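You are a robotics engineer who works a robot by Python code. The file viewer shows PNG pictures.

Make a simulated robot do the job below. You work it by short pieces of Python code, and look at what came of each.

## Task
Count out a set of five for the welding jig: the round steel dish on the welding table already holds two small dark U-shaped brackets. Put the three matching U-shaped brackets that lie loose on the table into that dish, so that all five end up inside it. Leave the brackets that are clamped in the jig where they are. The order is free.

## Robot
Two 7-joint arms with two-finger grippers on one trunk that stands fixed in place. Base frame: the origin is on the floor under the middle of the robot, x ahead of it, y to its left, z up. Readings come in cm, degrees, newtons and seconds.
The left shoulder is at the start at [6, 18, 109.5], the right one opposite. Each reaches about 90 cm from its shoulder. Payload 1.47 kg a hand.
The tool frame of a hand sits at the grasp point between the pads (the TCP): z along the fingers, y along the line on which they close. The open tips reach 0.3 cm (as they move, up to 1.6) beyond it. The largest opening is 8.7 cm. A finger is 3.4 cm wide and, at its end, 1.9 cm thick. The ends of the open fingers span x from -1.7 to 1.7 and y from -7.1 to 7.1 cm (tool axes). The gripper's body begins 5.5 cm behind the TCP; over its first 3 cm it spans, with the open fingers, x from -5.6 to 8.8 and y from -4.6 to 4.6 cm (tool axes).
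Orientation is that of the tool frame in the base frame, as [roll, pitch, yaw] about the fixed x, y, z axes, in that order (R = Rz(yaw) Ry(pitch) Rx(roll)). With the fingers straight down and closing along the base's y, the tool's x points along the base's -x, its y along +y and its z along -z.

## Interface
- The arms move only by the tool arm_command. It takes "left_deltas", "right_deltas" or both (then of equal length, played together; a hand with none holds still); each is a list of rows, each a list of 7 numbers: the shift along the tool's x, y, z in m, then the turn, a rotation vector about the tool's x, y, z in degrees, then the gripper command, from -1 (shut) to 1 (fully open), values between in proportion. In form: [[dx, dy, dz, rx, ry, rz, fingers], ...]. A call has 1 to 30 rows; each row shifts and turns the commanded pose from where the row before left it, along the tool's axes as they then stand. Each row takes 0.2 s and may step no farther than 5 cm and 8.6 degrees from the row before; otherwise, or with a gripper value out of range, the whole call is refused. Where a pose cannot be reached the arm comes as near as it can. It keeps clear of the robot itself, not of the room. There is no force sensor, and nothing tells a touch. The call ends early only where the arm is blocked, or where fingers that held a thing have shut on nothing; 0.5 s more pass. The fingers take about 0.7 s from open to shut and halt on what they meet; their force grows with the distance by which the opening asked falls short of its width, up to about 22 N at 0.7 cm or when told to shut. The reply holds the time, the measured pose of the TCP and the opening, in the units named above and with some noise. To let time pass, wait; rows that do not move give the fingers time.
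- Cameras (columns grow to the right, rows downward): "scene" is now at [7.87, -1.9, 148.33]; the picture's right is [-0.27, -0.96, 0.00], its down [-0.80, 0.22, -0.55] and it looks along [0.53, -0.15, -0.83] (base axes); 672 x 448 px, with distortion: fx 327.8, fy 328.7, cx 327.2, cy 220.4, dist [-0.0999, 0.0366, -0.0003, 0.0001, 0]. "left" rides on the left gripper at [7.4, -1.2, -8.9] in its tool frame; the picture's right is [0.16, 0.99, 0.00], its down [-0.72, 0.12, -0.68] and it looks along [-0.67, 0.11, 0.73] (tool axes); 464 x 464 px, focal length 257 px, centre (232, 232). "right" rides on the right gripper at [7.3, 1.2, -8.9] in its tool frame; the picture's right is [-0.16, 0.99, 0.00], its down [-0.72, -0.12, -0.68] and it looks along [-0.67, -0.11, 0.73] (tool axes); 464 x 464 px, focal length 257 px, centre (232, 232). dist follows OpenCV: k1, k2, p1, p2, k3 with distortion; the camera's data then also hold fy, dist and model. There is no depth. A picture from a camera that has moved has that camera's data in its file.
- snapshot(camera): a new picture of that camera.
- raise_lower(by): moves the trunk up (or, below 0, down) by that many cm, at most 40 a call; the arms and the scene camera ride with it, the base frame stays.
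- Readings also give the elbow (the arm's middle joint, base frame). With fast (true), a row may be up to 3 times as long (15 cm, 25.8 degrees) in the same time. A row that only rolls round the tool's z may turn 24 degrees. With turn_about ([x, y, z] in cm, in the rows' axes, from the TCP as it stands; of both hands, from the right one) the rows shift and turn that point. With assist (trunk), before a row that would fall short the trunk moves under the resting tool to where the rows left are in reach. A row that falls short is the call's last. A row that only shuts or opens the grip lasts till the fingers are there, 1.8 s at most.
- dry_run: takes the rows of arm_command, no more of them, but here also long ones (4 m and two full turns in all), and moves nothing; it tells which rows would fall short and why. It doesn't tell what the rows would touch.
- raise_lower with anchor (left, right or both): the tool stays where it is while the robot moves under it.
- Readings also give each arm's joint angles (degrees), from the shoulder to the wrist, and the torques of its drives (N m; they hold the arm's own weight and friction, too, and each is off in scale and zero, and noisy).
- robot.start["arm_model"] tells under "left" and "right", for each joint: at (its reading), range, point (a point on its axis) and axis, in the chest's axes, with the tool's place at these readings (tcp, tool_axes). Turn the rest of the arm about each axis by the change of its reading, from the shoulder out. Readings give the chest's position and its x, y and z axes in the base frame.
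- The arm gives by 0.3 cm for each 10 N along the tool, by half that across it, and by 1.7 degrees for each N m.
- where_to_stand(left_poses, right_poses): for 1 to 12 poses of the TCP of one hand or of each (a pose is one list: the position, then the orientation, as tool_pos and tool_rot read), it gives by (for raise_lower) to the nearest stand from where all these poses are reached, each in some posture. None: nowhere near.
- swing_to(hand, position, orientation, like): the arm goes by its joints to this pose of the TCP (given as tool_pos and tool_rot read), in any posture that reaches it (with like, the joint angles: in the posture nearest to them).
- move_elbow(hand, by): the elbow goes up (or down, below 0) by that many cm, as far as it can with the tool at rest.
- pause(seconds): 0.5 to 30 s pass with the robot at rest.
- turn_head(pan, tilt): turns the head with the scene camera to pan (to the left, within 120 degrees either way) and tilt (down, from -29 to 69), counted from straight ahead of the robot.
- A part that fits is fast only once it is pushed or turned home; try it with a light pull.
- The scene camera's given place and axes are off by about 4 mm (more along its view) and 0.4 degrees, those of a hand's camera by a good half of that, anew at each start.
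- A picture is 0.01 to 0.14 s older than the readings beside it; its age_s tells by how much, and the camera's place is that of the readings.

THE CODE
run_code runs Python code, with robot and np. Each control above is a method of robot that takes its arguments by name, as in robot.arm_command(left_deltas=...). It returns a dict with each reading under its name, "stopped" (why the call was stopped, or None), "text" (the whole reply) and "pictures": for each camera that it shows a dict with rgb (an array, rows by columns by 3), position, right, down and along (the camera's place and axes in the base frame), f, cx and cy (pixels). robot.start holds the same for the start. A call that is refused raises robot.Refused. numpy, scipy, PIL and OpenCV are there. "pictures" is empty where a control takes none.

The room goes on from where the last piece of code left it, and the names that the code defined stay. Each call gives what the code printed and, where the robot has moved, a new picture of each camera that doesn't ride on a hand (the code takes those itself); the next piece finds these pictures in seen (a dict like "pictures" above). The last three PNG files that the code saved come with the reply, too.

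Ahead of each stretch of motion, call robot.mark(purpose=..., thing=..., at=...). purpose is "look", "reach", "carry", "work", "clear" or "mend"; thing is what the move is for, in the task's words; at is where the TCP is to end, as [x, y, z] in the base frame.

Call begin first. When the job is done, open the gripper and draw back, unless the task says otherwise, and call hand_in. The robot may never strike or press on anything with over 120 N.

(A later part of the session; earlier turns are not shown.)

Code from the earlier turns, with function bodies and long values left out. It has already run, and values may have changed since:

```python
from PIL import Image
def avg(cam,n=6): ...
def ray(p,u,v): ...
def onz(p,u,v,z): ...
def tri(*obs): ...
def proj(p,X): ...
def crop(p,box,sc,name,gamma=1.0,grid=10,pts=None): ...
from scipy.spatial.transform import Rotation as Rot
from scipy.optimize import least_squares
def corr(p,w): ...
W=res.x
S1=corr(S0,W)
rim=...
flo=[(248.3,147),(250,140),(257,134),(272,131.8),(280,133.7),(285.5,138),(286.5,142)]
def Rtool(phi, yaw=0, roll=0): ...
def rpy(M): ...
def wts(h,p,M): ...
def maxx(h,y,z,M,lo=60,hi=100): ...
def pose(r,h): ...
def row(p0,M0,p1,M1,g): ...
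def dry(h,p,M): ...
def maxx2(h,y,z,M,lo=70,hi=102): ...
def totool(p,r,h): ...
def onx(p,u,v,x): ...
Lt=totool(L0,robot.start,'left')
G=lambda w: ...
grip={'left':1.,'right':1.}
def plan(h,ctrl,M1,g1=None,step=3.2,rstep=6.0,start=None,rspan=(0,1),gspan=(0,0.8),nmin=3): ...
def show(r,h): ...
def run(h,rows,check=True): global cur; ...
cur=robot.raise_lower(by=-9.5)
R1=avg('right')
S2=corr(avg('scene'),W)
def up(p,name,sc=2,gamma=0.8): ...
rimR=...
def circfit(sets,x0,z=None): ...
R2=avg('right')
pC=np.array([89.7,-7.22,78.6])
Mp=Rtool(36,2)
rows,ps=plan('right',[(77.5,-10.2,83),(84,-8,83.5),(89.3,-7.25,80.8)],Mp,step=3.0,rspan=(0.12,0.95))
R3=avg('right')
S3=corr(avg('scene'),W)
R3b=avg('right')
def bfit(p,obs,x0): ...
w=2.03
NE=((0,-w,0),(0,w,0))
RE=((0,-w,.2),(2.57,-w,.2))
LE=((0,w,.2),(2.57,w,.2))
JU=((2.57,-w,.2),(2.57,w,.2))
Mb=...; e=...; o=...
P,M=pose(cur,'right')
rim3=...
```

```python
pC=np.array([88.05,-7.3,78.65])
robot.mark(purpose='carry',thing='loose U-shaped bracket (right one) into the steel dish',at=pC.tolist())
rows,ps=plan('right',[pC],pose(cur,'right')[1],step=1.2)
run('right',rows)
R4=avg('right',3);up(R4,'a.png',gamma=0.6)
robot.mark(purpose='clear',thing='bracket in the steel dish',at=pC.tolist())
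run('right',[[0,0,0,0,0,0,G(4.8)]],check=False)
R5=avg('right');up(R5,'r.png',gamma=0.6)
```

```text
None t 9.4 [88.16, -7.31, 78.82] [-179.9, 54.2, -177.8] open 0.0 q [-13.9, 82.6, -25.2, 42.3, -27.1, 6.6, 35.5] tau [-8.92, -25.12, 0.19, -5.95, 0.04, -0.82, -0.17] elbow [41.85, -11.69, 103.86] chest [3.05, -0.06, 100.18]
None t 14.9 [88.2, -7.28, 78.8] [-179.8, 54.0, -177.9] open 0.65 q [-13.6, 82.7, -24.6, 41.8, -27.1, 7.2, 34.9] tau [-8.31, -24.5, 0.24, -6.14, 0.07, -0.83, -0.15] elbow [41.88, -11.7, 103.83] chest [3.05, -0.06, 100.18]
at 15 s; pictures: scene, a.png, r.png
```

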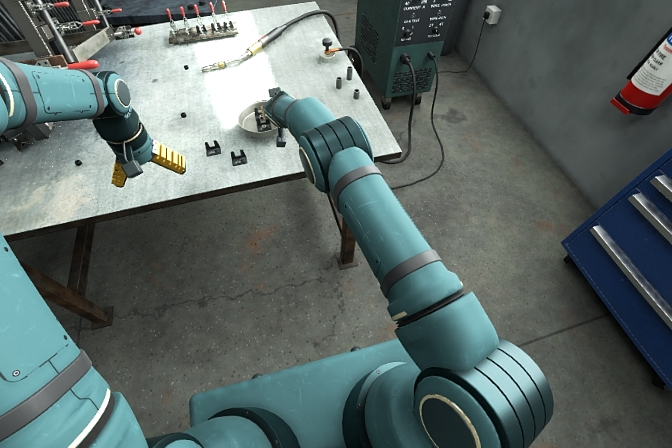

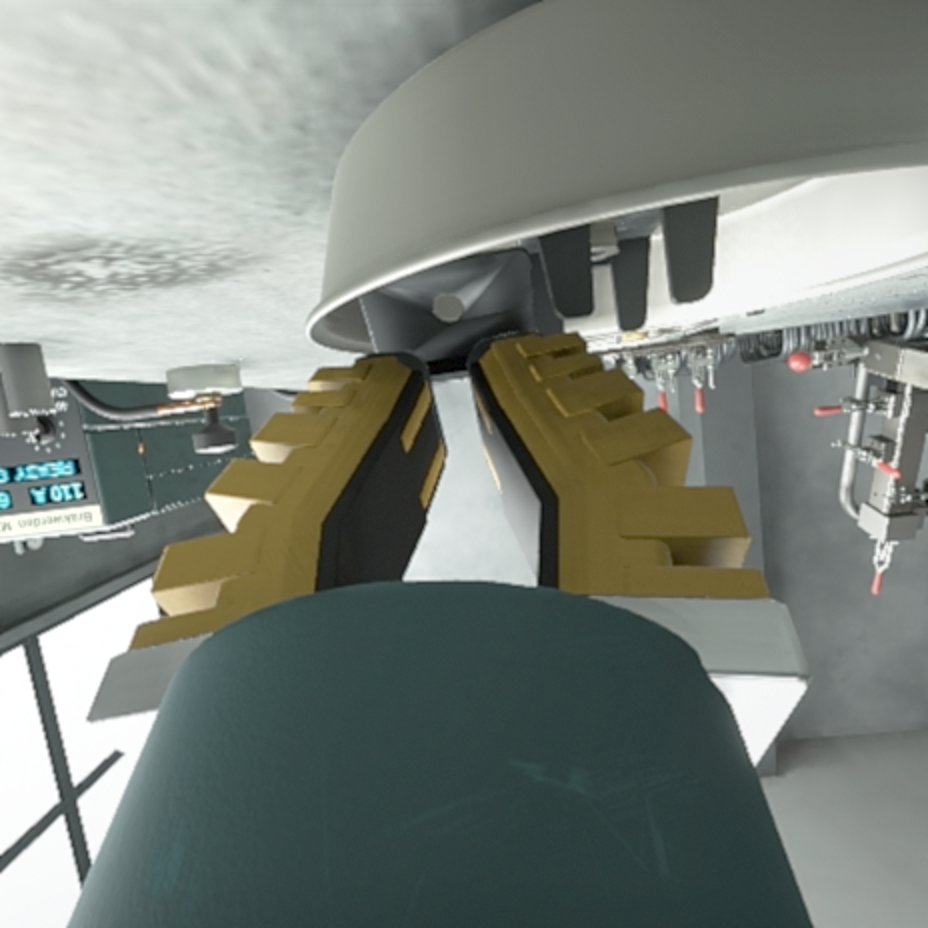

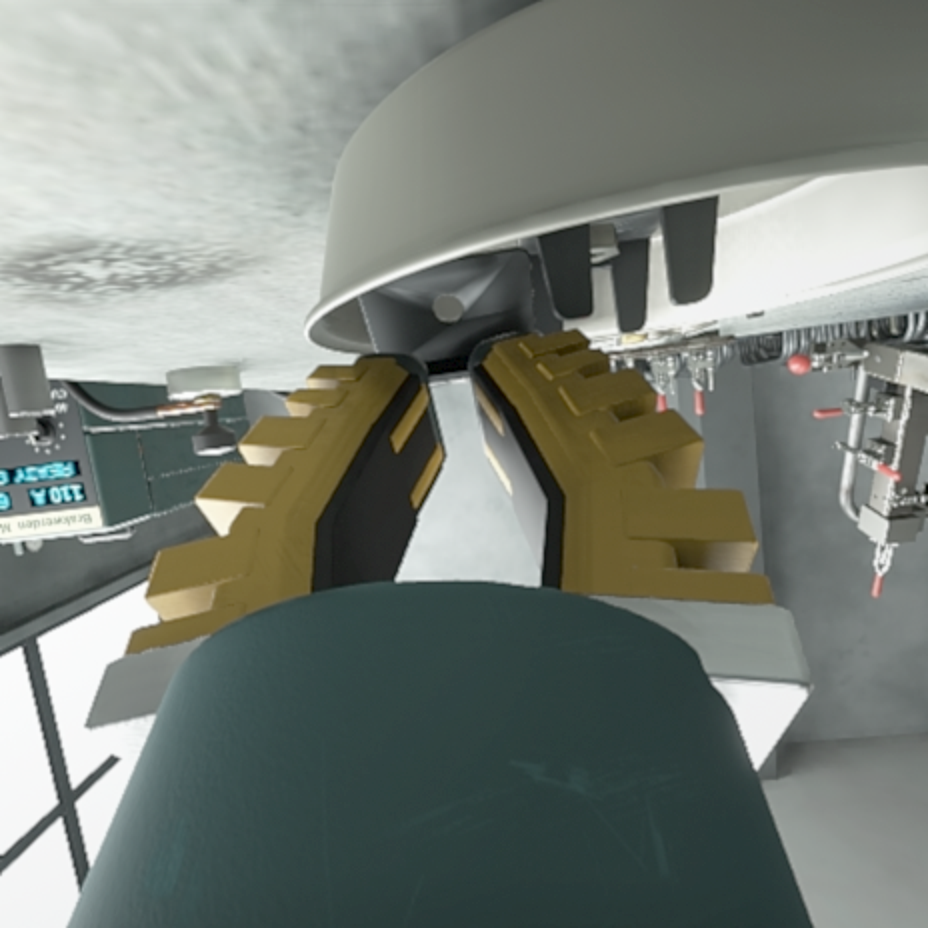

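```python
print(cur['text'])
robot.mark(purpose='mend',thing='bracket caught in the fingertips, over the steel dish',at=pC.tolist())
run('right',[[0,0,0,0,0,0,1.0]],check=False)
print(cur['text'])
R6=avg('right');up(R6,'r.png',gamma=0.6)
```

```text
time_s: 14.9
left_tool_pos: [60.34, 22.36, 89.65]
left_tool_rot: [180.0, 0.0, 180.0]
left_opening: 8.67
left_joint angles: [-4.2, 37.5, -7.8, 89.0, -18.9, 54.5, 9.1]
left_joint torques: [-6.2, -17.28, 3.59, -7.44, -0.01, -0.02, -0.11]
left_elbow: [30.96, 25.95, 125.47]
right_tool_pos: [88.2, -7.28, 78.8]
right_tool_rot: [-179.8, 54.0, -177.9]
right_opening: 0.65
right_joint angles: [-13.6, 82.7, -24.6, 41.8, -27.1, 7.2, 34.9]
right_joint torques: [-8.31, -24.5, 0.24, -6.14, 0.07, -0.83, -0.15]
right_elbow: [41.88, -11.7, 103.83]
right joints allow a turn about the tool's z of: [200.0, -240.0]
trunk travel left (down, up): [0.0, 23.0]
chest position: [3.05, -0.06, 100.18]
chest axes: [[1.0, 0.0, 0.0], [0.0, 1.0, 0.0], [0.0, 0.0, 1.0]]
head pan, tilt: [-15.5, 56.4]
None t 20.7 [88.18, -7.28, 78.8] [-179.7, 54.0, -177.6] open 0.75 q [-13.8, 82.7, -25.1, 42.0, -27.0, 6.9, 35.1] tau [-9.1, -25.4, -0.39, -5.82, 0.1, -0.95, -0.1] elbow [42.01, -11.37, 103.91] chest [3.06, -0.06, 100.18]
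time_s: 20.7
left_tool_pos: [60.35, 22.36, 89.65]
left_tool_rot: [180.0, 0.0, 180.0]
left_opening: 8.67
left_joint angles: [-4.2, 37.5, -7.8, 89.0, -18.9, 54.5, 9.1]
left_joint torques: [-6.22, -17.23, 3.59, -7.46, 0.01, 0.01, -0.1]
left_elbow: [30.96, 25.95, 125.47]
right_tool_pos: [88.18, -7.28, 78.8]
right_tool_rot: [-179.7, 54.0, -177.6]
right_opening: 0.75
right_joint angles: [-13.8, 82.7, -25.1, 42.0, -27.0, 6.9, 35.1]
right_joint torques: [-9.1, -25.4, -0.39, -5.82, 0.1, -0.95, -0.1]
right_elbow: [42.01, -11.37, 103.91]
right joints allow a turn about the tool's z of: [200.0, -240.0]
trunk travel left (down, up): [0.0, 23.0]
chest position: [3.06, -0.06, 100.18]
chest axes: [[1.0, 0.0, -0.0001], [0.0, 1.0, 0.0], [0.0001, 0.0, 1.0]]
head pan, tilt: [-15.5, 56.4]
at 21 s; pictures: scene, r.png
```

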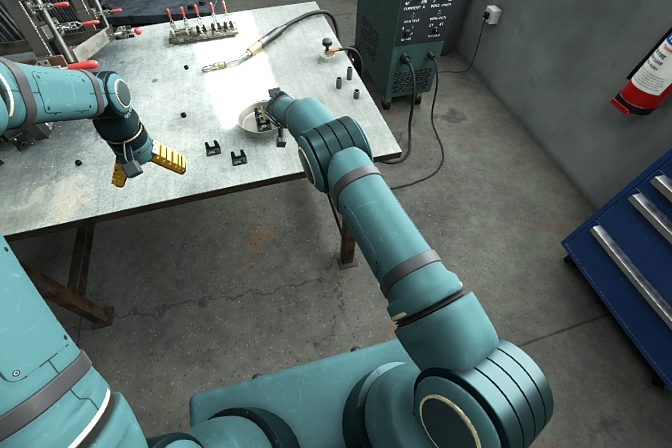

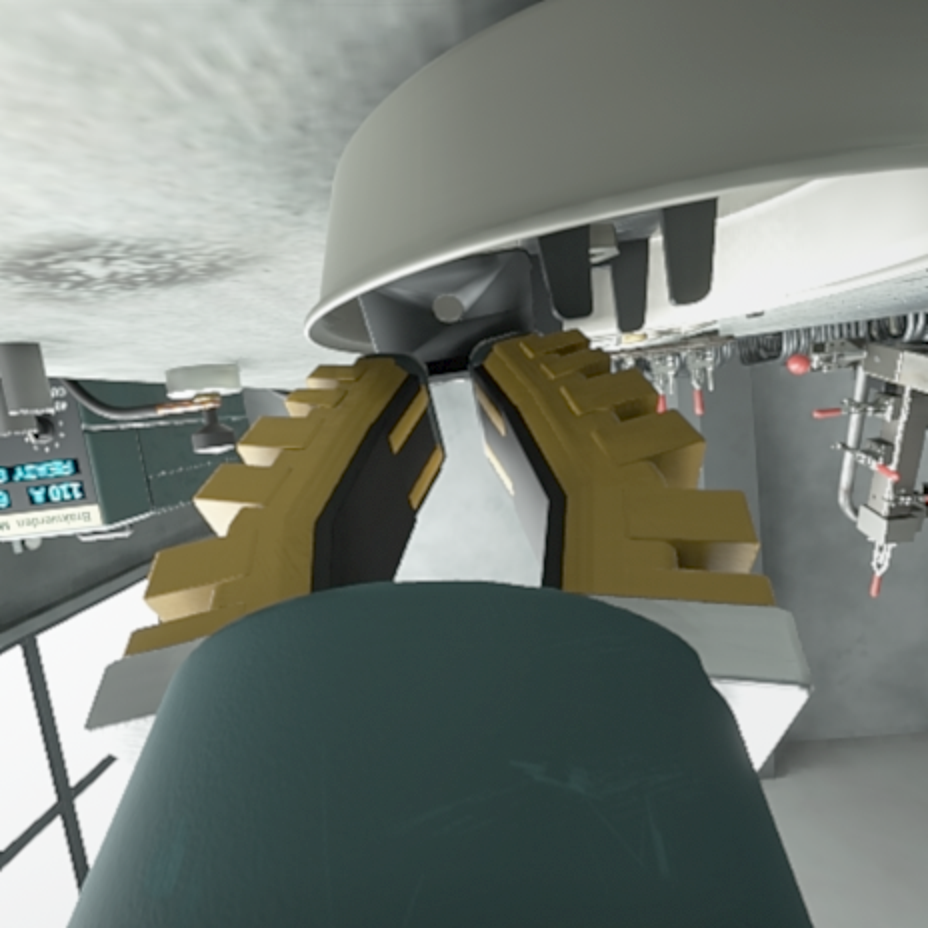

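```python
def sub(p,box,sc,g=0.5):
    a=(255*(p['rgb']/255.)**g).astype(np.uint8);im=Image.fromarray(a).crop(box);return np.array(im.resize((im.width*sc,im.height*sc),Image.BICUBIC))
box=(150,115,300,300)
Image.fromarray(np.hstack([sub(p,box,4) for p in(R4,R5,R6)])).save('a.png')
crop(R2,(235,170,450,280),6,'b.png',0.6)
for p in(R3,R4,R5,R6):
    g=p['rgb'].astype(float).mean(2)
    out=[]
    for v in(192,196,205,220,240):
        l=g[v,195:265];th=(l.max()+np.percentile(l,15))/2;i=np.where(l>th)[0];a,b=i[0],i[-1]
        out.append((round(195+a-(l[a]-th)/(l[a]-l[a-1]),2),round(195+b+(l[b]-th)/(l[b]-l[b+1]),2)))
    print([tuple(map(float,o)) for o in out])
crop(R1,(40,150,410,320),3,'c.png',0.5,grid=0)
```

```text
[(215.35, 235.19), (216.23, 236.03), (218.36, 237.72), (222.06, 241.42), (219.31, 251.79)]
[(215.86, 235.2), (216.27, 236.02), (218.34, 237.73), (222.04, 241.54), (219.31, 251.62)]
[(214.15, 235.6), (215.24, 236.72), (217.43, 244.4), (221.25, 243.17), (217.92, 255.9)]
[(214.35, 235.91), (215.17, 236.67), (217.3, 244.27), (221.13, 243.61), (217.69, 257.19)]
at 21 s; pictures: a.png, b.png, c.png
```

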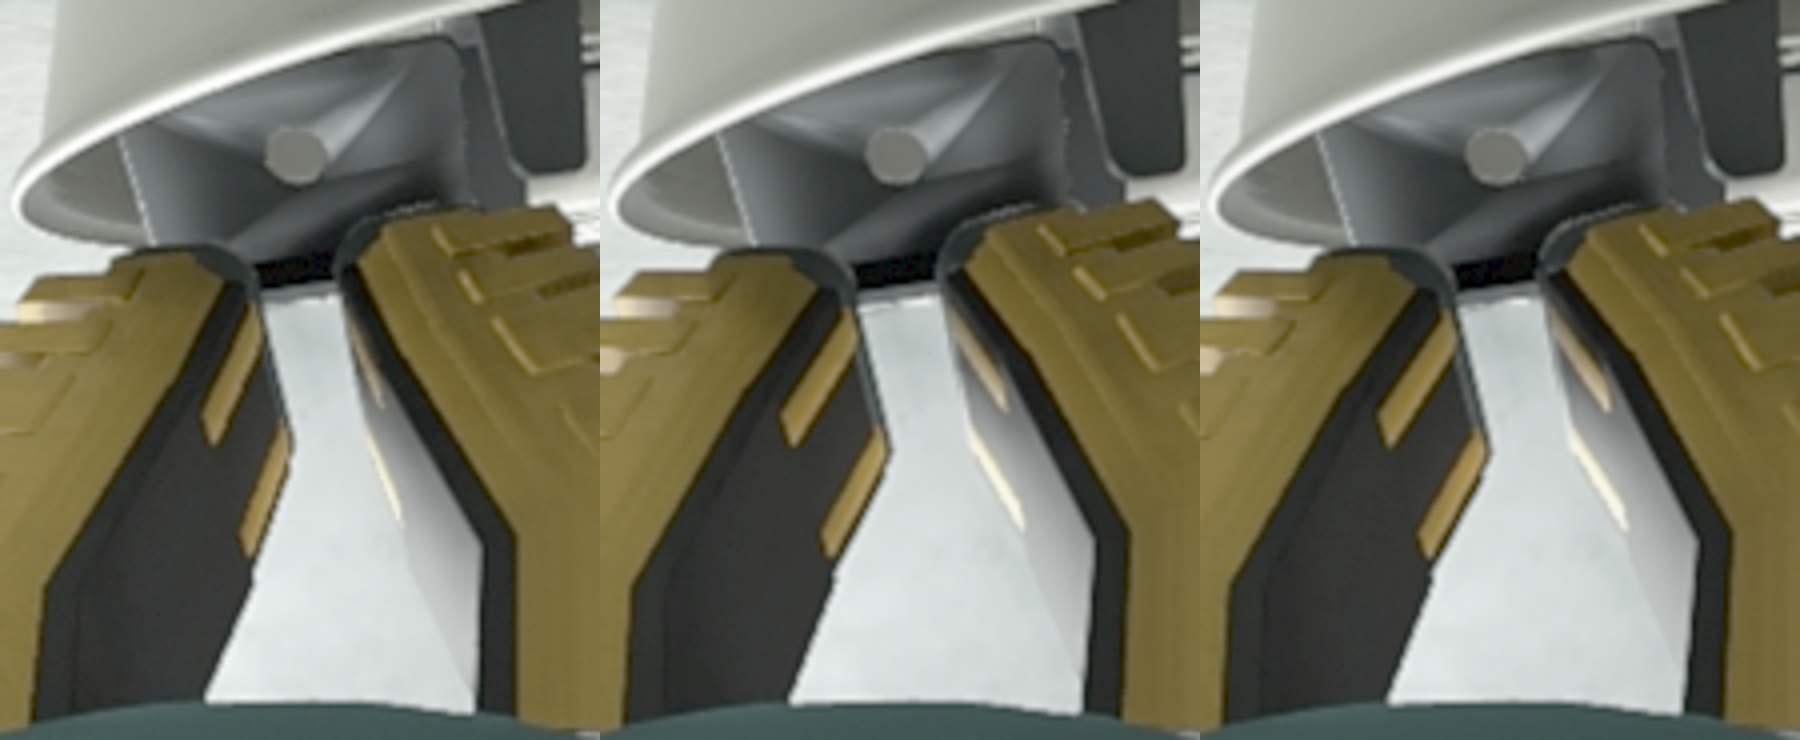

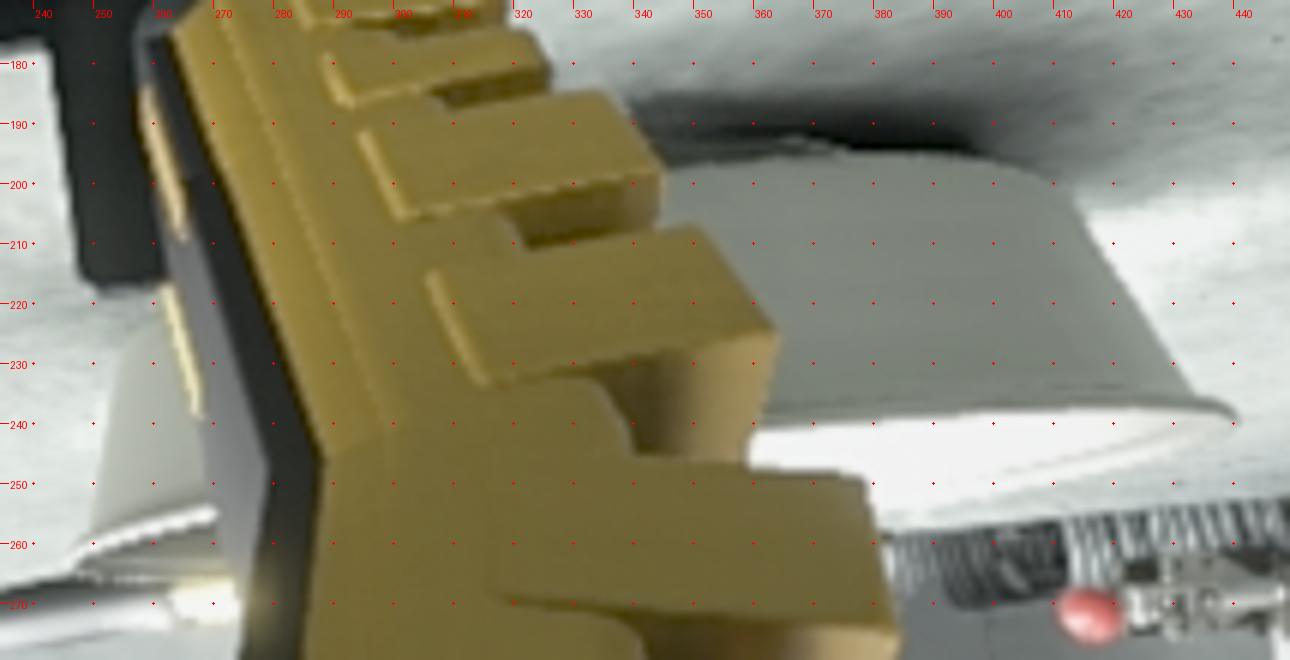

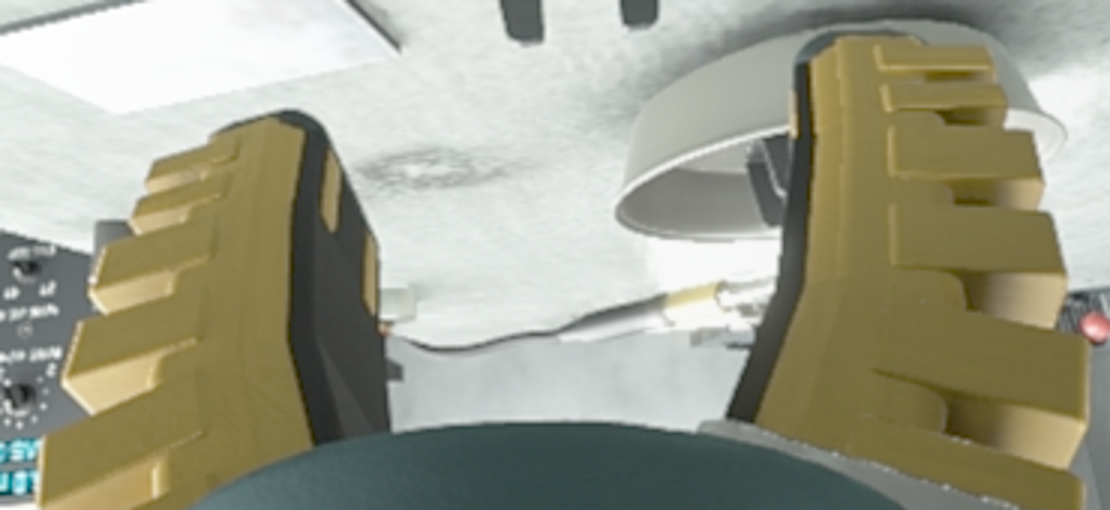

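```python
Rt=totool(R6,cur,'right')
def mirror(pt,a,b):
    r=least_squares(lambda c:np.r_[proj(pt,[c[0],-c[1],c[2]])[0]-a,proj(pt,c)[0]-b],[0,1,0]);return r.x,r.fun
print('R3 near rear',mirror(Rt,(203,226),(245,217)));print('R3 far rear',mirror(Rt,(212,254),(250,246)))
print('R3 near front',mirror(Rt,(213.5,191),(235.5,188)));print('R3 far front',mirror(Rt,(221,220),(240,217)))
print('R2 near rear',mirror(Rt,(184.5,224.5),(265,209.5)));print('R2 far rear',mirror(Rt,(195,252.5),(267.5,239.5)))
print('R2 near front',mirror(Rt,(191,191),(258,181)));print('R2 far front',mirror(Rt,(200.5,222),(261,212)))
print('R1 near rear',mirror(Rt,(152,227),(305,195)),'front',mirror(Rt,(150,200),(304,172)))
crop(R1,(130,150,330,300),6,'a.png',0.5)
def frames(psi):
    s,c=np.sin(np.radians(psi)),np.cos(np.radians(psi))
    zR=np.array([s,1,-c])/2**.5;zL=np.array([s,-1,-c])/2**.5
    return np.c_[zL,np.cross(zR,zL),zR],np.c_[zR,np.cross(zL,zR),zL]
for psi in(30,45):
    MR,ML=frames(psi);pR=np.array([75.5,-11,80.])
    pL=pR+MR@np.array([0.4,-0.28,3.05])
    r0=row(*pose(cur,'right'),(87.5,-7.3,82),pose(cur,'right')[1],1);r1=row(np.array([87.5,-7.3,82]),pose(cur,'right')[1],pR,MR,1)
    l0=[0,0,0,0,0,0,G(6)];l1=row(*pose(cur,'left'),pL-8*ML[:,2],ML,G(6))
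    print(psi,pL,robot.dry_run(right_deltas=[r0,r1]+[[0,0,0,0,0,0,1]]*8,left_deltas=[l0,l1]+[[0,0,.01,0,0,0,G(6)]]*8)['text'])
```

```text
R3 near rear (array([ 1.64,  0.75, -2.06]), array([-0.24, -1.93,  0.23,  1.9 ]))
R3 far rear (array([ 0.12,  0.76, -2.01]), array([-0.21, -1.92,  0.21,  1.89]))
R3 near front (array([ 1.74,  0.45, -0.22]), array([-0.  , -0.01,  0.  ,  0.01]))
R3 far front (array([ 0.26,  0.42, -0.27]), array([-0.04, -0.33,  0.04,  0.33]))
R2 near rear (array([ 1.62,  1.47, -1.8 ]), array([-0.31, -2.53,  0.3 ,  2.44]))
R2 far rear (array([ 0.16,  1.46, -1.83]), array([-0.28, -2.49,  0.27,  2.41]))
R2 near front (array([ 1.84,  1.36, -0.13]), array([-0.06, -0.41,  0.06,  0.4 ]))
R2 far front (array([ 0.29,  1.34, -0.2 ]), array([-0.16, -1.27,  0.15,  1.24]))
R1 near rear (array([ 1.31,  3.02, -1.07]), array([-0.81, -6.46,  0.76,  6.05])) front (array([ 1.77,  3.17, -0.02]), array([-0.48, -3.52,  0.45,  3.3 ]))
30 [76.96 -9.13 78.03] every row is in reach
45 [77.42 -9.13 78.47] every row is in reach
at 23 s; pictures: scene, a.png
```

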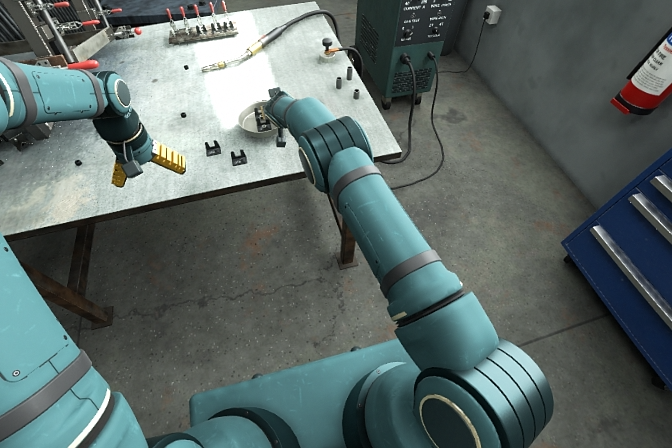

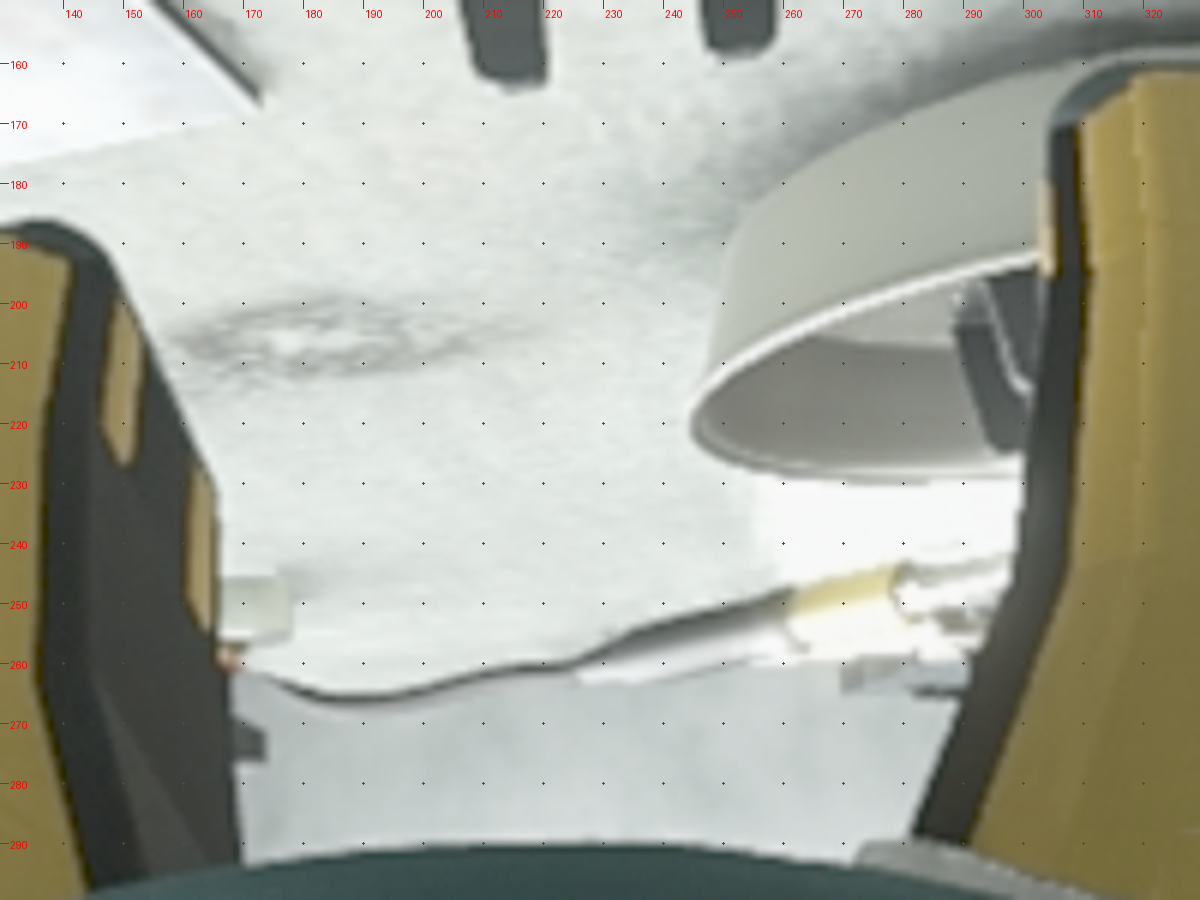

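```python
def handpts(h,w):
    sg=-1 if h=='left' else 1;P=[]
    pt=Lt if h=='left' else Rt
    for a in(-1.3,1.3):
        for b in(-1.3,1.3):
            for c in(0,-2.5):P.append(pt['position']+a*pt['right']+b*pt['down']+c*pt['along'])
    for s in(-5.5,-8.5,-12,-16,-20):
        for t in np.linspace(0,2*np.pi,16,endpoint=False):P.append([4.3*np.cos(t),4.6*np.sin(t),s])
    for sy in(-1,1):
        for x in(-1.6,0,1.6):
            for s,y0,y1 in[(1.4,w/2,w/2+1.8),(0,w/2,w/2+2),(-1.5,w/2,w/2+2.4),(-3,2,max(4.8,w/2+2.4)),(-4.5,2,4.8)]:
                P+=[[x,sy*y0,s],[x,sy*(y0+y1)/2,s],[x,sy*y1,s]]
    return np.array(P)
loose={'A':(82.8,13.0),'B':(76.8,6.0)}
def clear(h,rows,w,start=None):
    p,M=start if start is not None else pose(cur,h);H=handpts(h,w);out=[]
    for r in rows:
        p=p+M@np.array(r[:3])*100;M=M@Rot.from_rotvec(r[3:6],degrees=True).as_matrix();Q=p+H@M.T
        d=[(Q[:,2]-72).min()]
        rr=np.hypot(Q[:,0]-89.9,Q[:,1]+3.15);d.append(np.hypot(rr-7.4,np.maximum(Q[:,2]-76.1,0)).min())
        for c in loose.values(): d.append(np.linalg.norm(np.maximum(np.abs(Q-[c[0],c[1],73.5])-[1.4,2.05,1.5],0),axis=1).min())
        out.append(d)
    return np.min(out,0)
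def run2(lr,rr):
    global cur
    n=max(len(lr),len(rr));lr=lr+[[0,0,0,0,0,0,lr[-1][6]]]*(n-len(lr));rr=rr+[[0,0,0,0,0,0,rr[-1][6]]]*(n-len(rr))
    t=robot.dry_run(left_deltas=lr,right_deltas=rr)['text']
    if not t.startswith('every row'): raise RuntimeError(t)
    cur=robot.arm_command(left_deltas=lr,right_deltas=rr);grip['left']=lr[-1][6];grip['right']=rr[-1][6];show(cur,'left');show(cur,'right')
R7=avg('right',3);dd=np.abs(R7['rgb'][120:260,160:300].astype(float)-R6['rgb'][120:260,160:300]).mean();print('change',dd);assert dd<6
MR,ML=frames(35);pR=np.array([75.5,-12,80.5]);pL=pR+MR@np.array([0.15,0,3.15]);preL=pL-6*ML[:,2]
rr,ps=plan('right',[(88,-7.3,84),(82,-9,84),pR],MR,step=3.2,rstep=7,rspan=(0.15,1))
lr,pl=plan('left',[preL-8*ML[:,2],preL],ML,G(6.0),step=3.6,rstep=6)
cR,cL=clear('right',rr,1),clear('left',lr,6.2);print(len(rr),len(lr),cR,cL)
assert cL.min()>1.5 and cR[0]>1.5 and cR[2:].min()>1.5
robot.mark(purpose='mend',thing='bracket caught in the right fingertips',at=pR.tolist())
run2(lr,rr)
L1=avg('left');R7=avg('right');up(L1,'l.png',gamma=0.6);up(R7,'r.png',gamma=0.6);S4=corr(avg('scene'),W);crop(S4,(195,70,365,195),7,'c.png',0.7)
```

```text
change 3.939761904761905
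20 25 [ 4.73  1.27 14.34  9.14] [ 5.52  7.55 10.17  6.5 ]
None t 30.7 [74.48, -5.66, 82.11] [135.2, 35.4, 60.3] open 6.15 q [19.2, 78.0, 51.6, 69.5, -45.8, 23.3, -83.9] tau [-7.52, -21.34, 10.29, -2.31, 0.24, -0.85, -0.06] elbow [40.96, 28.51, 101.88] chest [3.05, -0.05, 100.23]
None t 30.7 [75.42, -12.05, 80.4] [-135.2, 35.2, -60.2] open 1.01 q [4.9, 63.4, -8.5, 66.8, -118.0, -44.6, 18.8] tau [-7.69, -22.01, 3.05, -4.43, 0.82, -0.55, -0.08] elbow [40.03, -25.76, 111.26] chest [3.05, -0.05, 100.23]
at 32 s; pictures: scene, l.png, r.png, c.png
```

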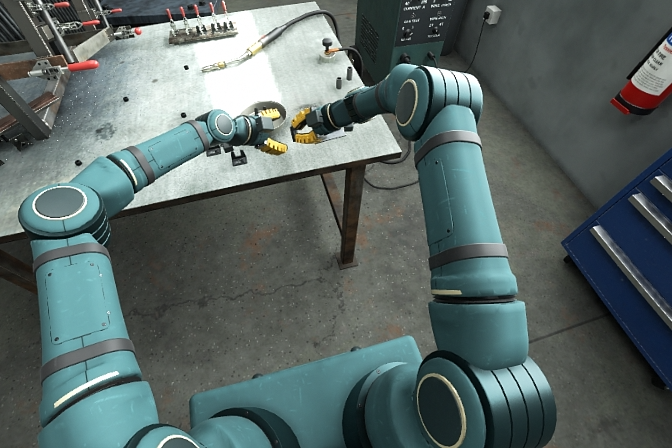

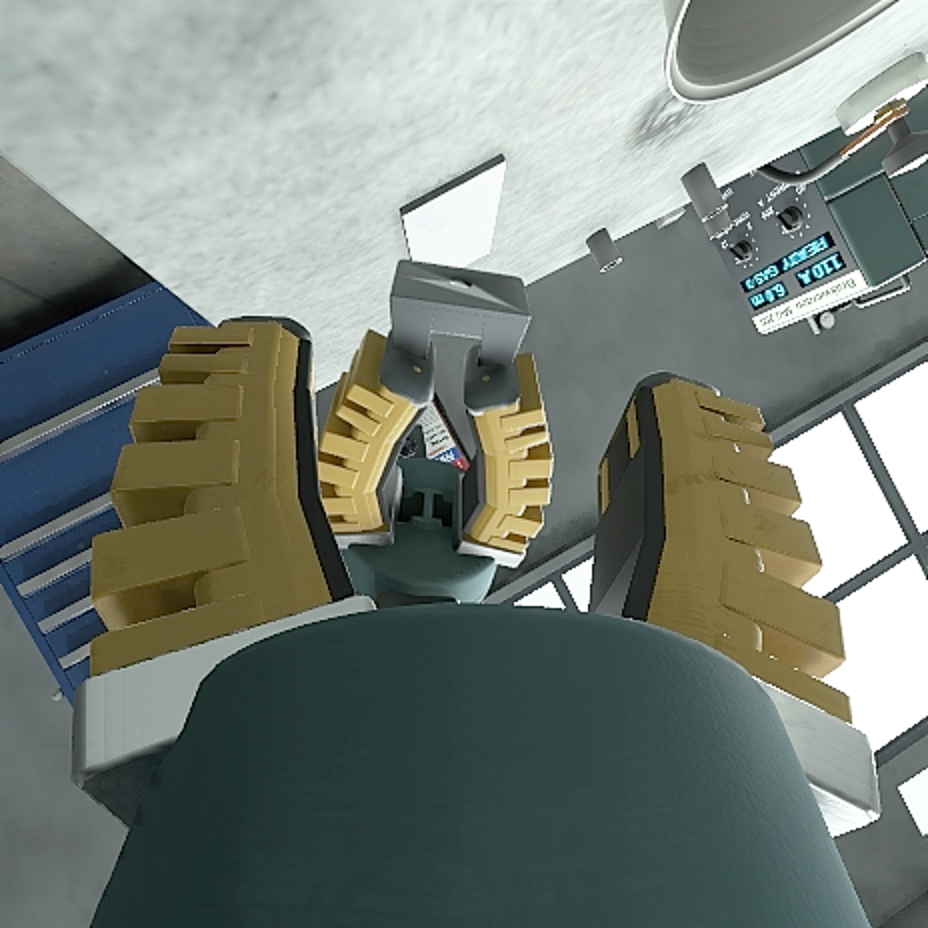

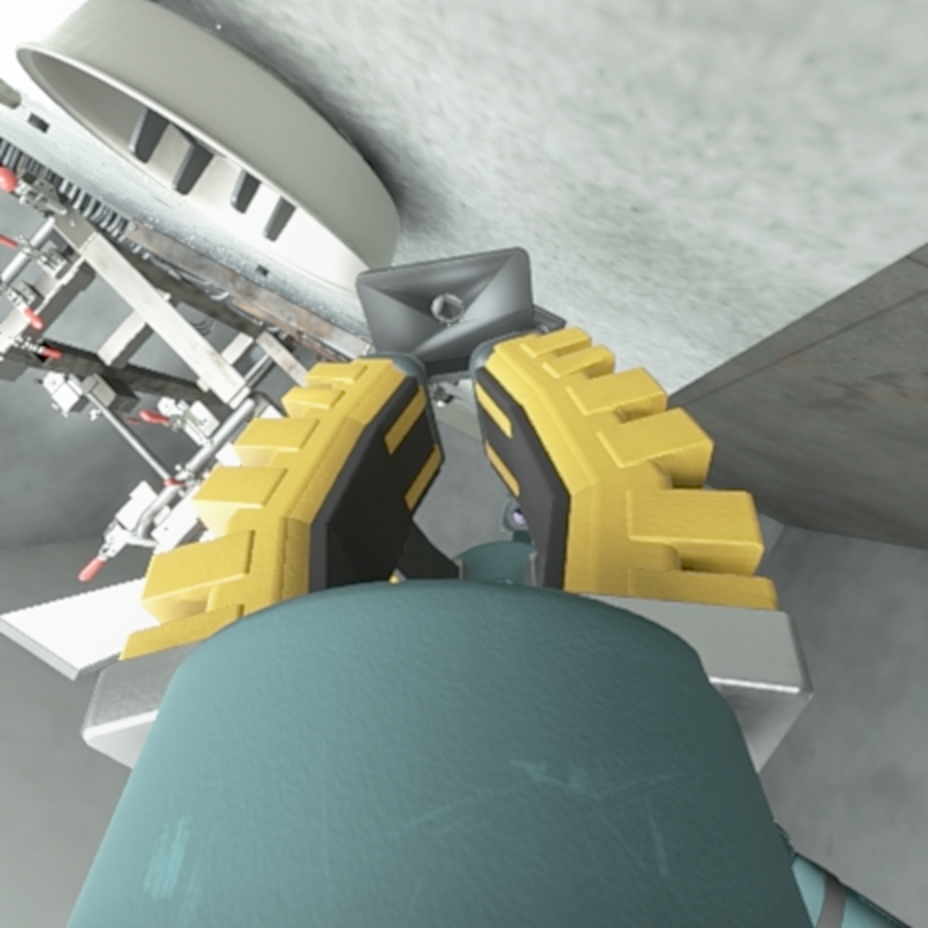

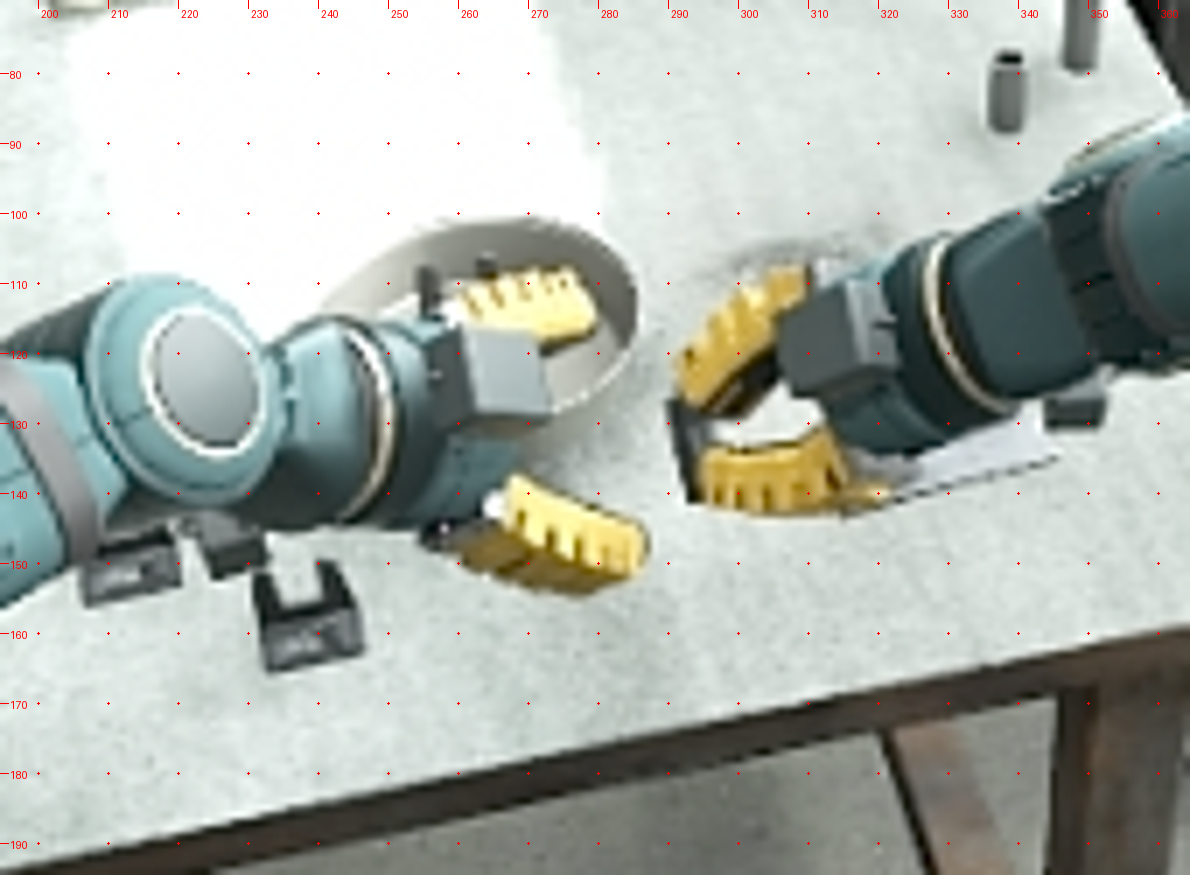

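```python
L1=avg('left',3)
crop(L1,(160,120,290,230),9,'a.png',0.7)
L1t=totool(L1,cur,'left')
# underside far (bend) corners and free-edge corners
o,Mb,e=bfit(L1t,[((2.77,w,0),(194.7,147.2)),((2.77,-w,0),(265,157.3)),((0,w,0),(198,129.3)),((0,-w,0),(262.3,139)),((1.13,0,0),(230.5,141.3)),((2.77,0,.65),(228,168.5))],np.r_[0,0,8.7,Rot.from_matrix(np.c_[[0,0,-1.],[0,-1,0],[-1,0,0]]).as_rotvec()*0.999])
print('free edge',o,'bend',o+Mb@[2.77,0,0],e);print(Mb)
PR,MRm=pose(cur,'right');PL,MLm=pose(cur,'left')
print('from right cam: bend',MLm.T@(PR+MRm@[0,0,3.16]-PL))
print('left finger symmetry',onx(L1t,155,176,0.86),onx(L1t,316,208,0.86))
```

```text
free edge [ 0.94 -0.17  7.21] bend [ 0.96 -0.18  4.44] 1.4197574266001207
[[ 0.01 -0.01 -1.  ]
 [-0.   -1.    0.01]
 [-1.    0.   -0.01]]
from right cam: bend [ 0.01 -0.22  5.9 ]
left finger symmetry [ 0.86 -3.61  1.34] [0.86 3.87 0.5 ]
at 34 s; pictures: a.png
```

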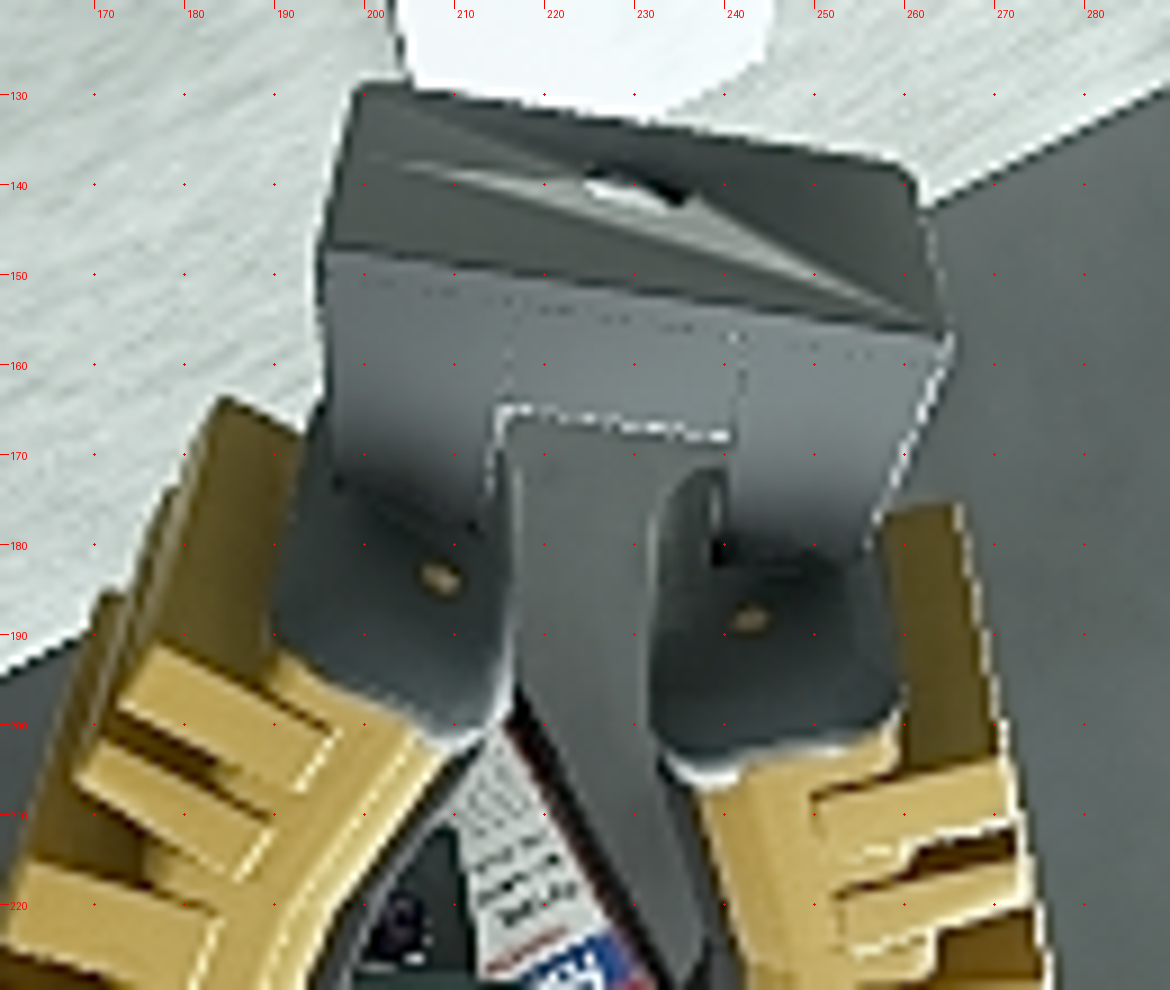

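```python
R7=avg('right',3)
print(L1t['position'],totool(R7,cur,'right')['position'])
print('R lens in L',proj(L1,R7['position']),'L lens in R',proj(R7,L1['position']))
print('plate corners',proj(L1,[[77.87,-16.47,72.23],[78.77,-26.17,72.25]]))
for n,a,b in[('hole',(230.5,140.5),(223.5,153.5)),('c1',(199,129),(264.5,122.5)),('c2',(261.5,138.5),(176.5,136))]:
    X,e=tri((L1,*a),(R7,*b));print(n,X,e,'L',MLm.T@(X-PL),'R',MRm.T@(X-PR))
for n,a,b in[('bend near',(195,147),(292.5,141.3)),('bend far',(264.5,157),(289.8,126.7))]:
    X,e=tri((L1,*a),(S4,*b));print(n,X,e,'L',MLm.T@(X-PL),'R',MRm.T@(X-PR))
Bp=np.array([[0,-w,0],[0,w,0],[2.77,w,0],[2.77,-w,0],[1.13,0,.1],[2.77,0,.65]])
o,Mb,e=bfit(R7,[(*NE,(184,134.7)),(*NE,(255,122.8)),(*RE,(178,143)),(*RE,(188.5,175)),(*LE,(264.3,130)),(*LE,(266.3,163)),(*JU,(214,180.3)),(*JU,(232,177.5)),((1.13,0,.15),(223.5,153.5))],np.r_[PR+MRm@[2.7,0,3],Rot.from_matrix(MRm@np.diag([-1.,1,-1])).as_rotvec()])
Xr=o+Bp@Mb.T;print(MRm.T@(o-PR),e)
crop(L1,(160,120,290,230),9,'a.png',0.7,pts=proj(L1,np.vstack([Xr,R7['position']])))
crop(R7,(160,110,300,280),6,'b.png',0.7,pts=proj(R7,np.vstack([Xr,L1['position']])))
crop(S4,(250,100,330,160),14,'c.png',0.7,pts=proj(S4,np.vstack([Xr,PR,PL])))
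```

```text
[ 7.43 -1.11 -8.96] [ 7.33  1.22 -8.77]
R lens in L [[201.85 222.43]] L lens in R [[261.36 257.38]]
plate corners [[197.11 111.62]
 [205.1  147.08]]
hole [ 77.61 -10.47  77.57] [0.0410692979624098, 0.04106929796247742] L [ 0.49 -0.06  7.3 ] R [ 1.4  -0.16  3.65]
c1 [ 76.31 -11.39  75.64] [0.016921029192182108, 0.01692102919218892] L [ 0.43 -2.24  8.53] R [2.63 2.02 3.59]
c2 [ 79.86 -11.4   78.08] [0.007674106280189918, 0.007674106280216377] L [0.44 2.08 8.58] R [ 2.68 -2.3   3.61]
bend near [75.16 -9.66 77.11] [0.07183226752620783, 0.07183226752619193] L [ 0.34 -2.32  5.99] R [0.09 2.1  3.49]
bend far [78.68 -9.76 79.47] [0.19699469817265042, 0.1969946981726387] L [0.32 1.91 6.14] R [ 0.24 -2.13  3.48]
[ 2.85 -0.11  3.16] 0.22392180322239513
at 36 s; pictures: a.png, b.png, c.png
```

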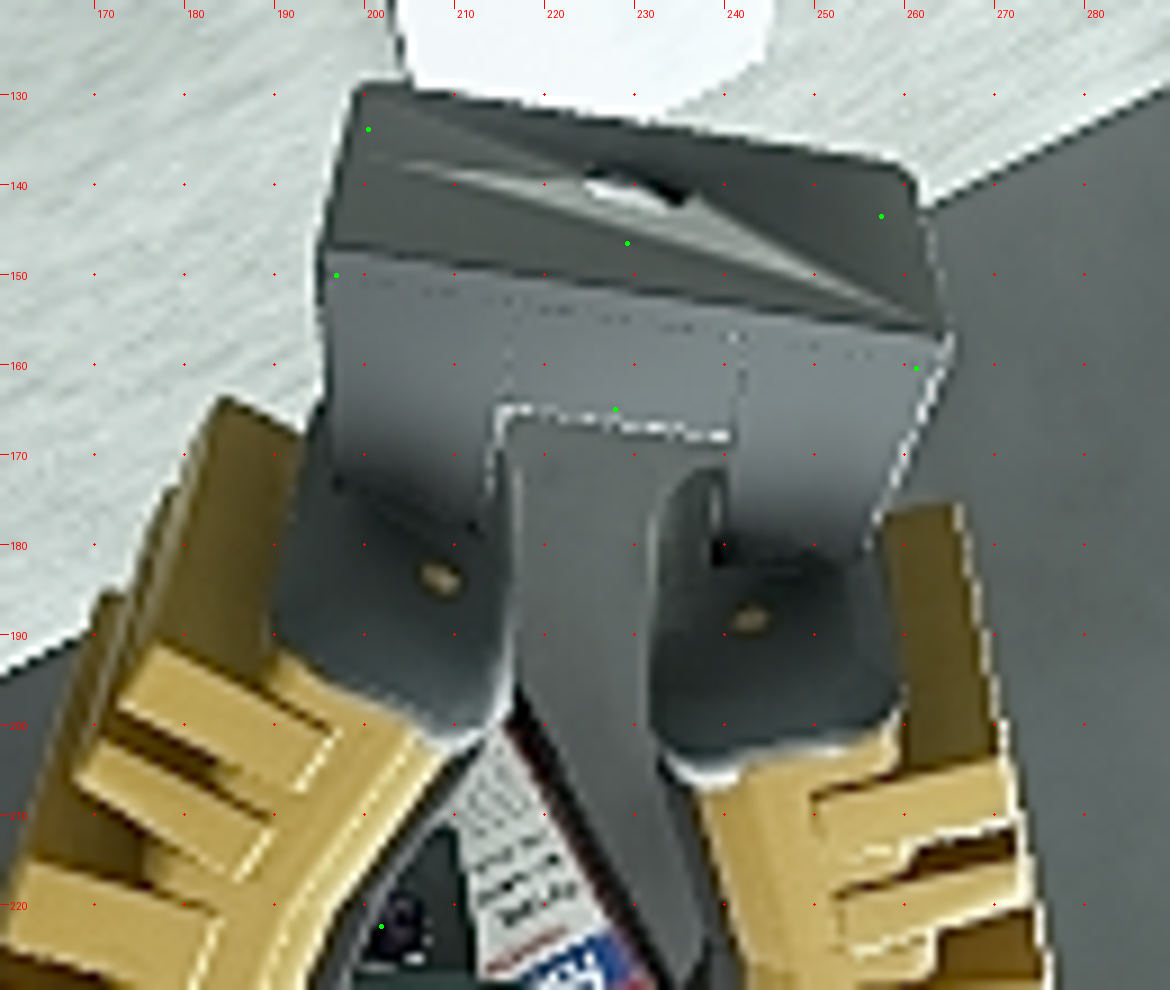

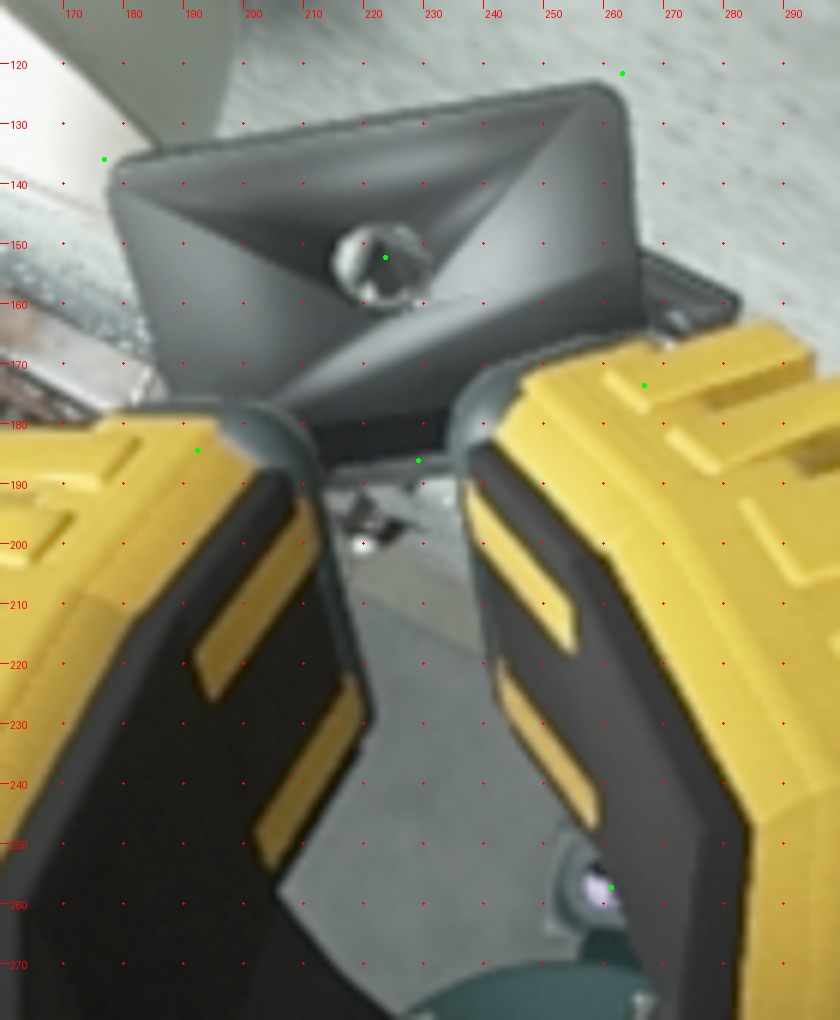

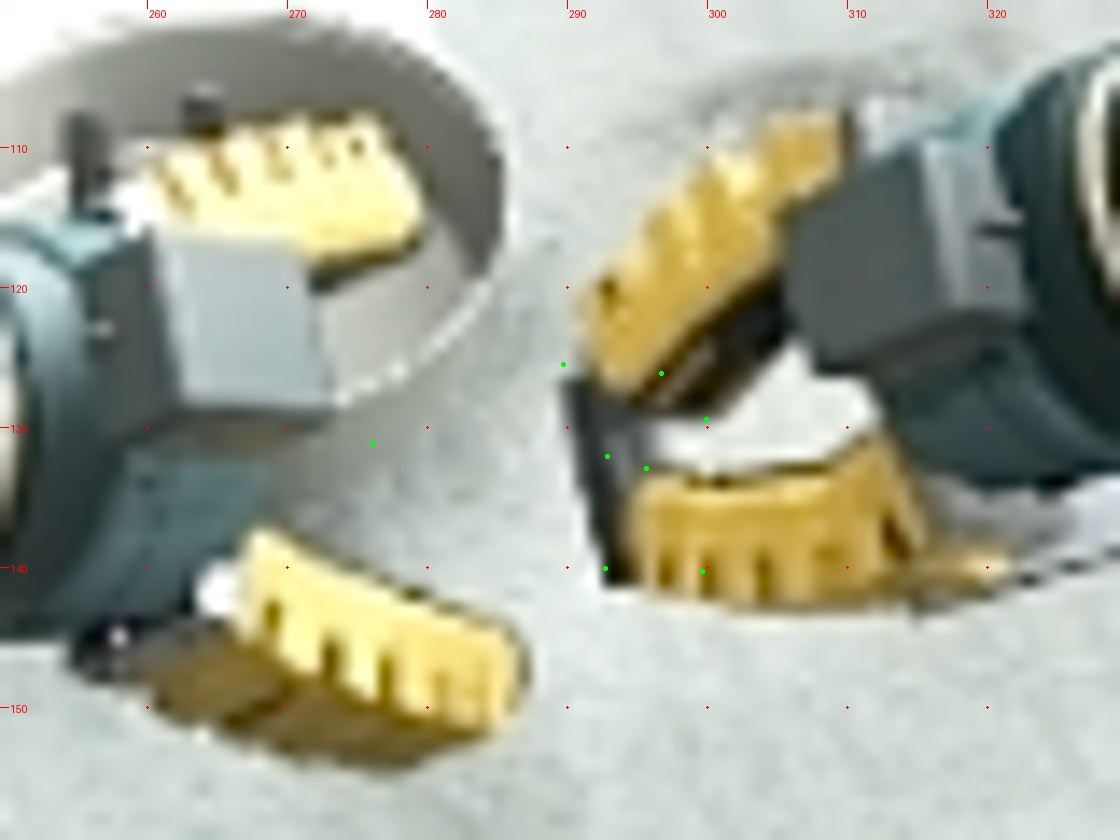

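```python
tgt=PL+MLm@np.array([0.3,-0.15,6.0])
robot.mark(purpose='mend',thing='bracket caught in the right fingertips: take it with the left hand',at=tgt.tolist())
rows,ps=plan('left',[tgt],MLm,step=1.6)
run('left',rows)
L2=avg('left',3);crop(L2,(110,100,350,310),4,'a.png',0.6,grid=0)
R8=avg('right',3);crop(R8,(110,80,350,290),4,'b.png',0.6,grid=0)
S5=corr(avg('scene',3),W);crop(S5,(250,100,330,165),12,'c.png',0.7,grid=0)
```

```text
None t 37.9 [76.88, -9.68, 78.36] [135.2, 35.4, 60.4] open 6.15 q [13.1, 87.2, 53.1, 55.8, -45.5, 25.8, -88.7] tau [-8.03, -22.35, 9.2, -1.78, 0.24, -0.77, -0.08] elbow [42.23, 22.87, 97.8] chest [3.05, -0.05, 100.23]
at 39 s; pictures: scene, a.png, b.png, c.png
```

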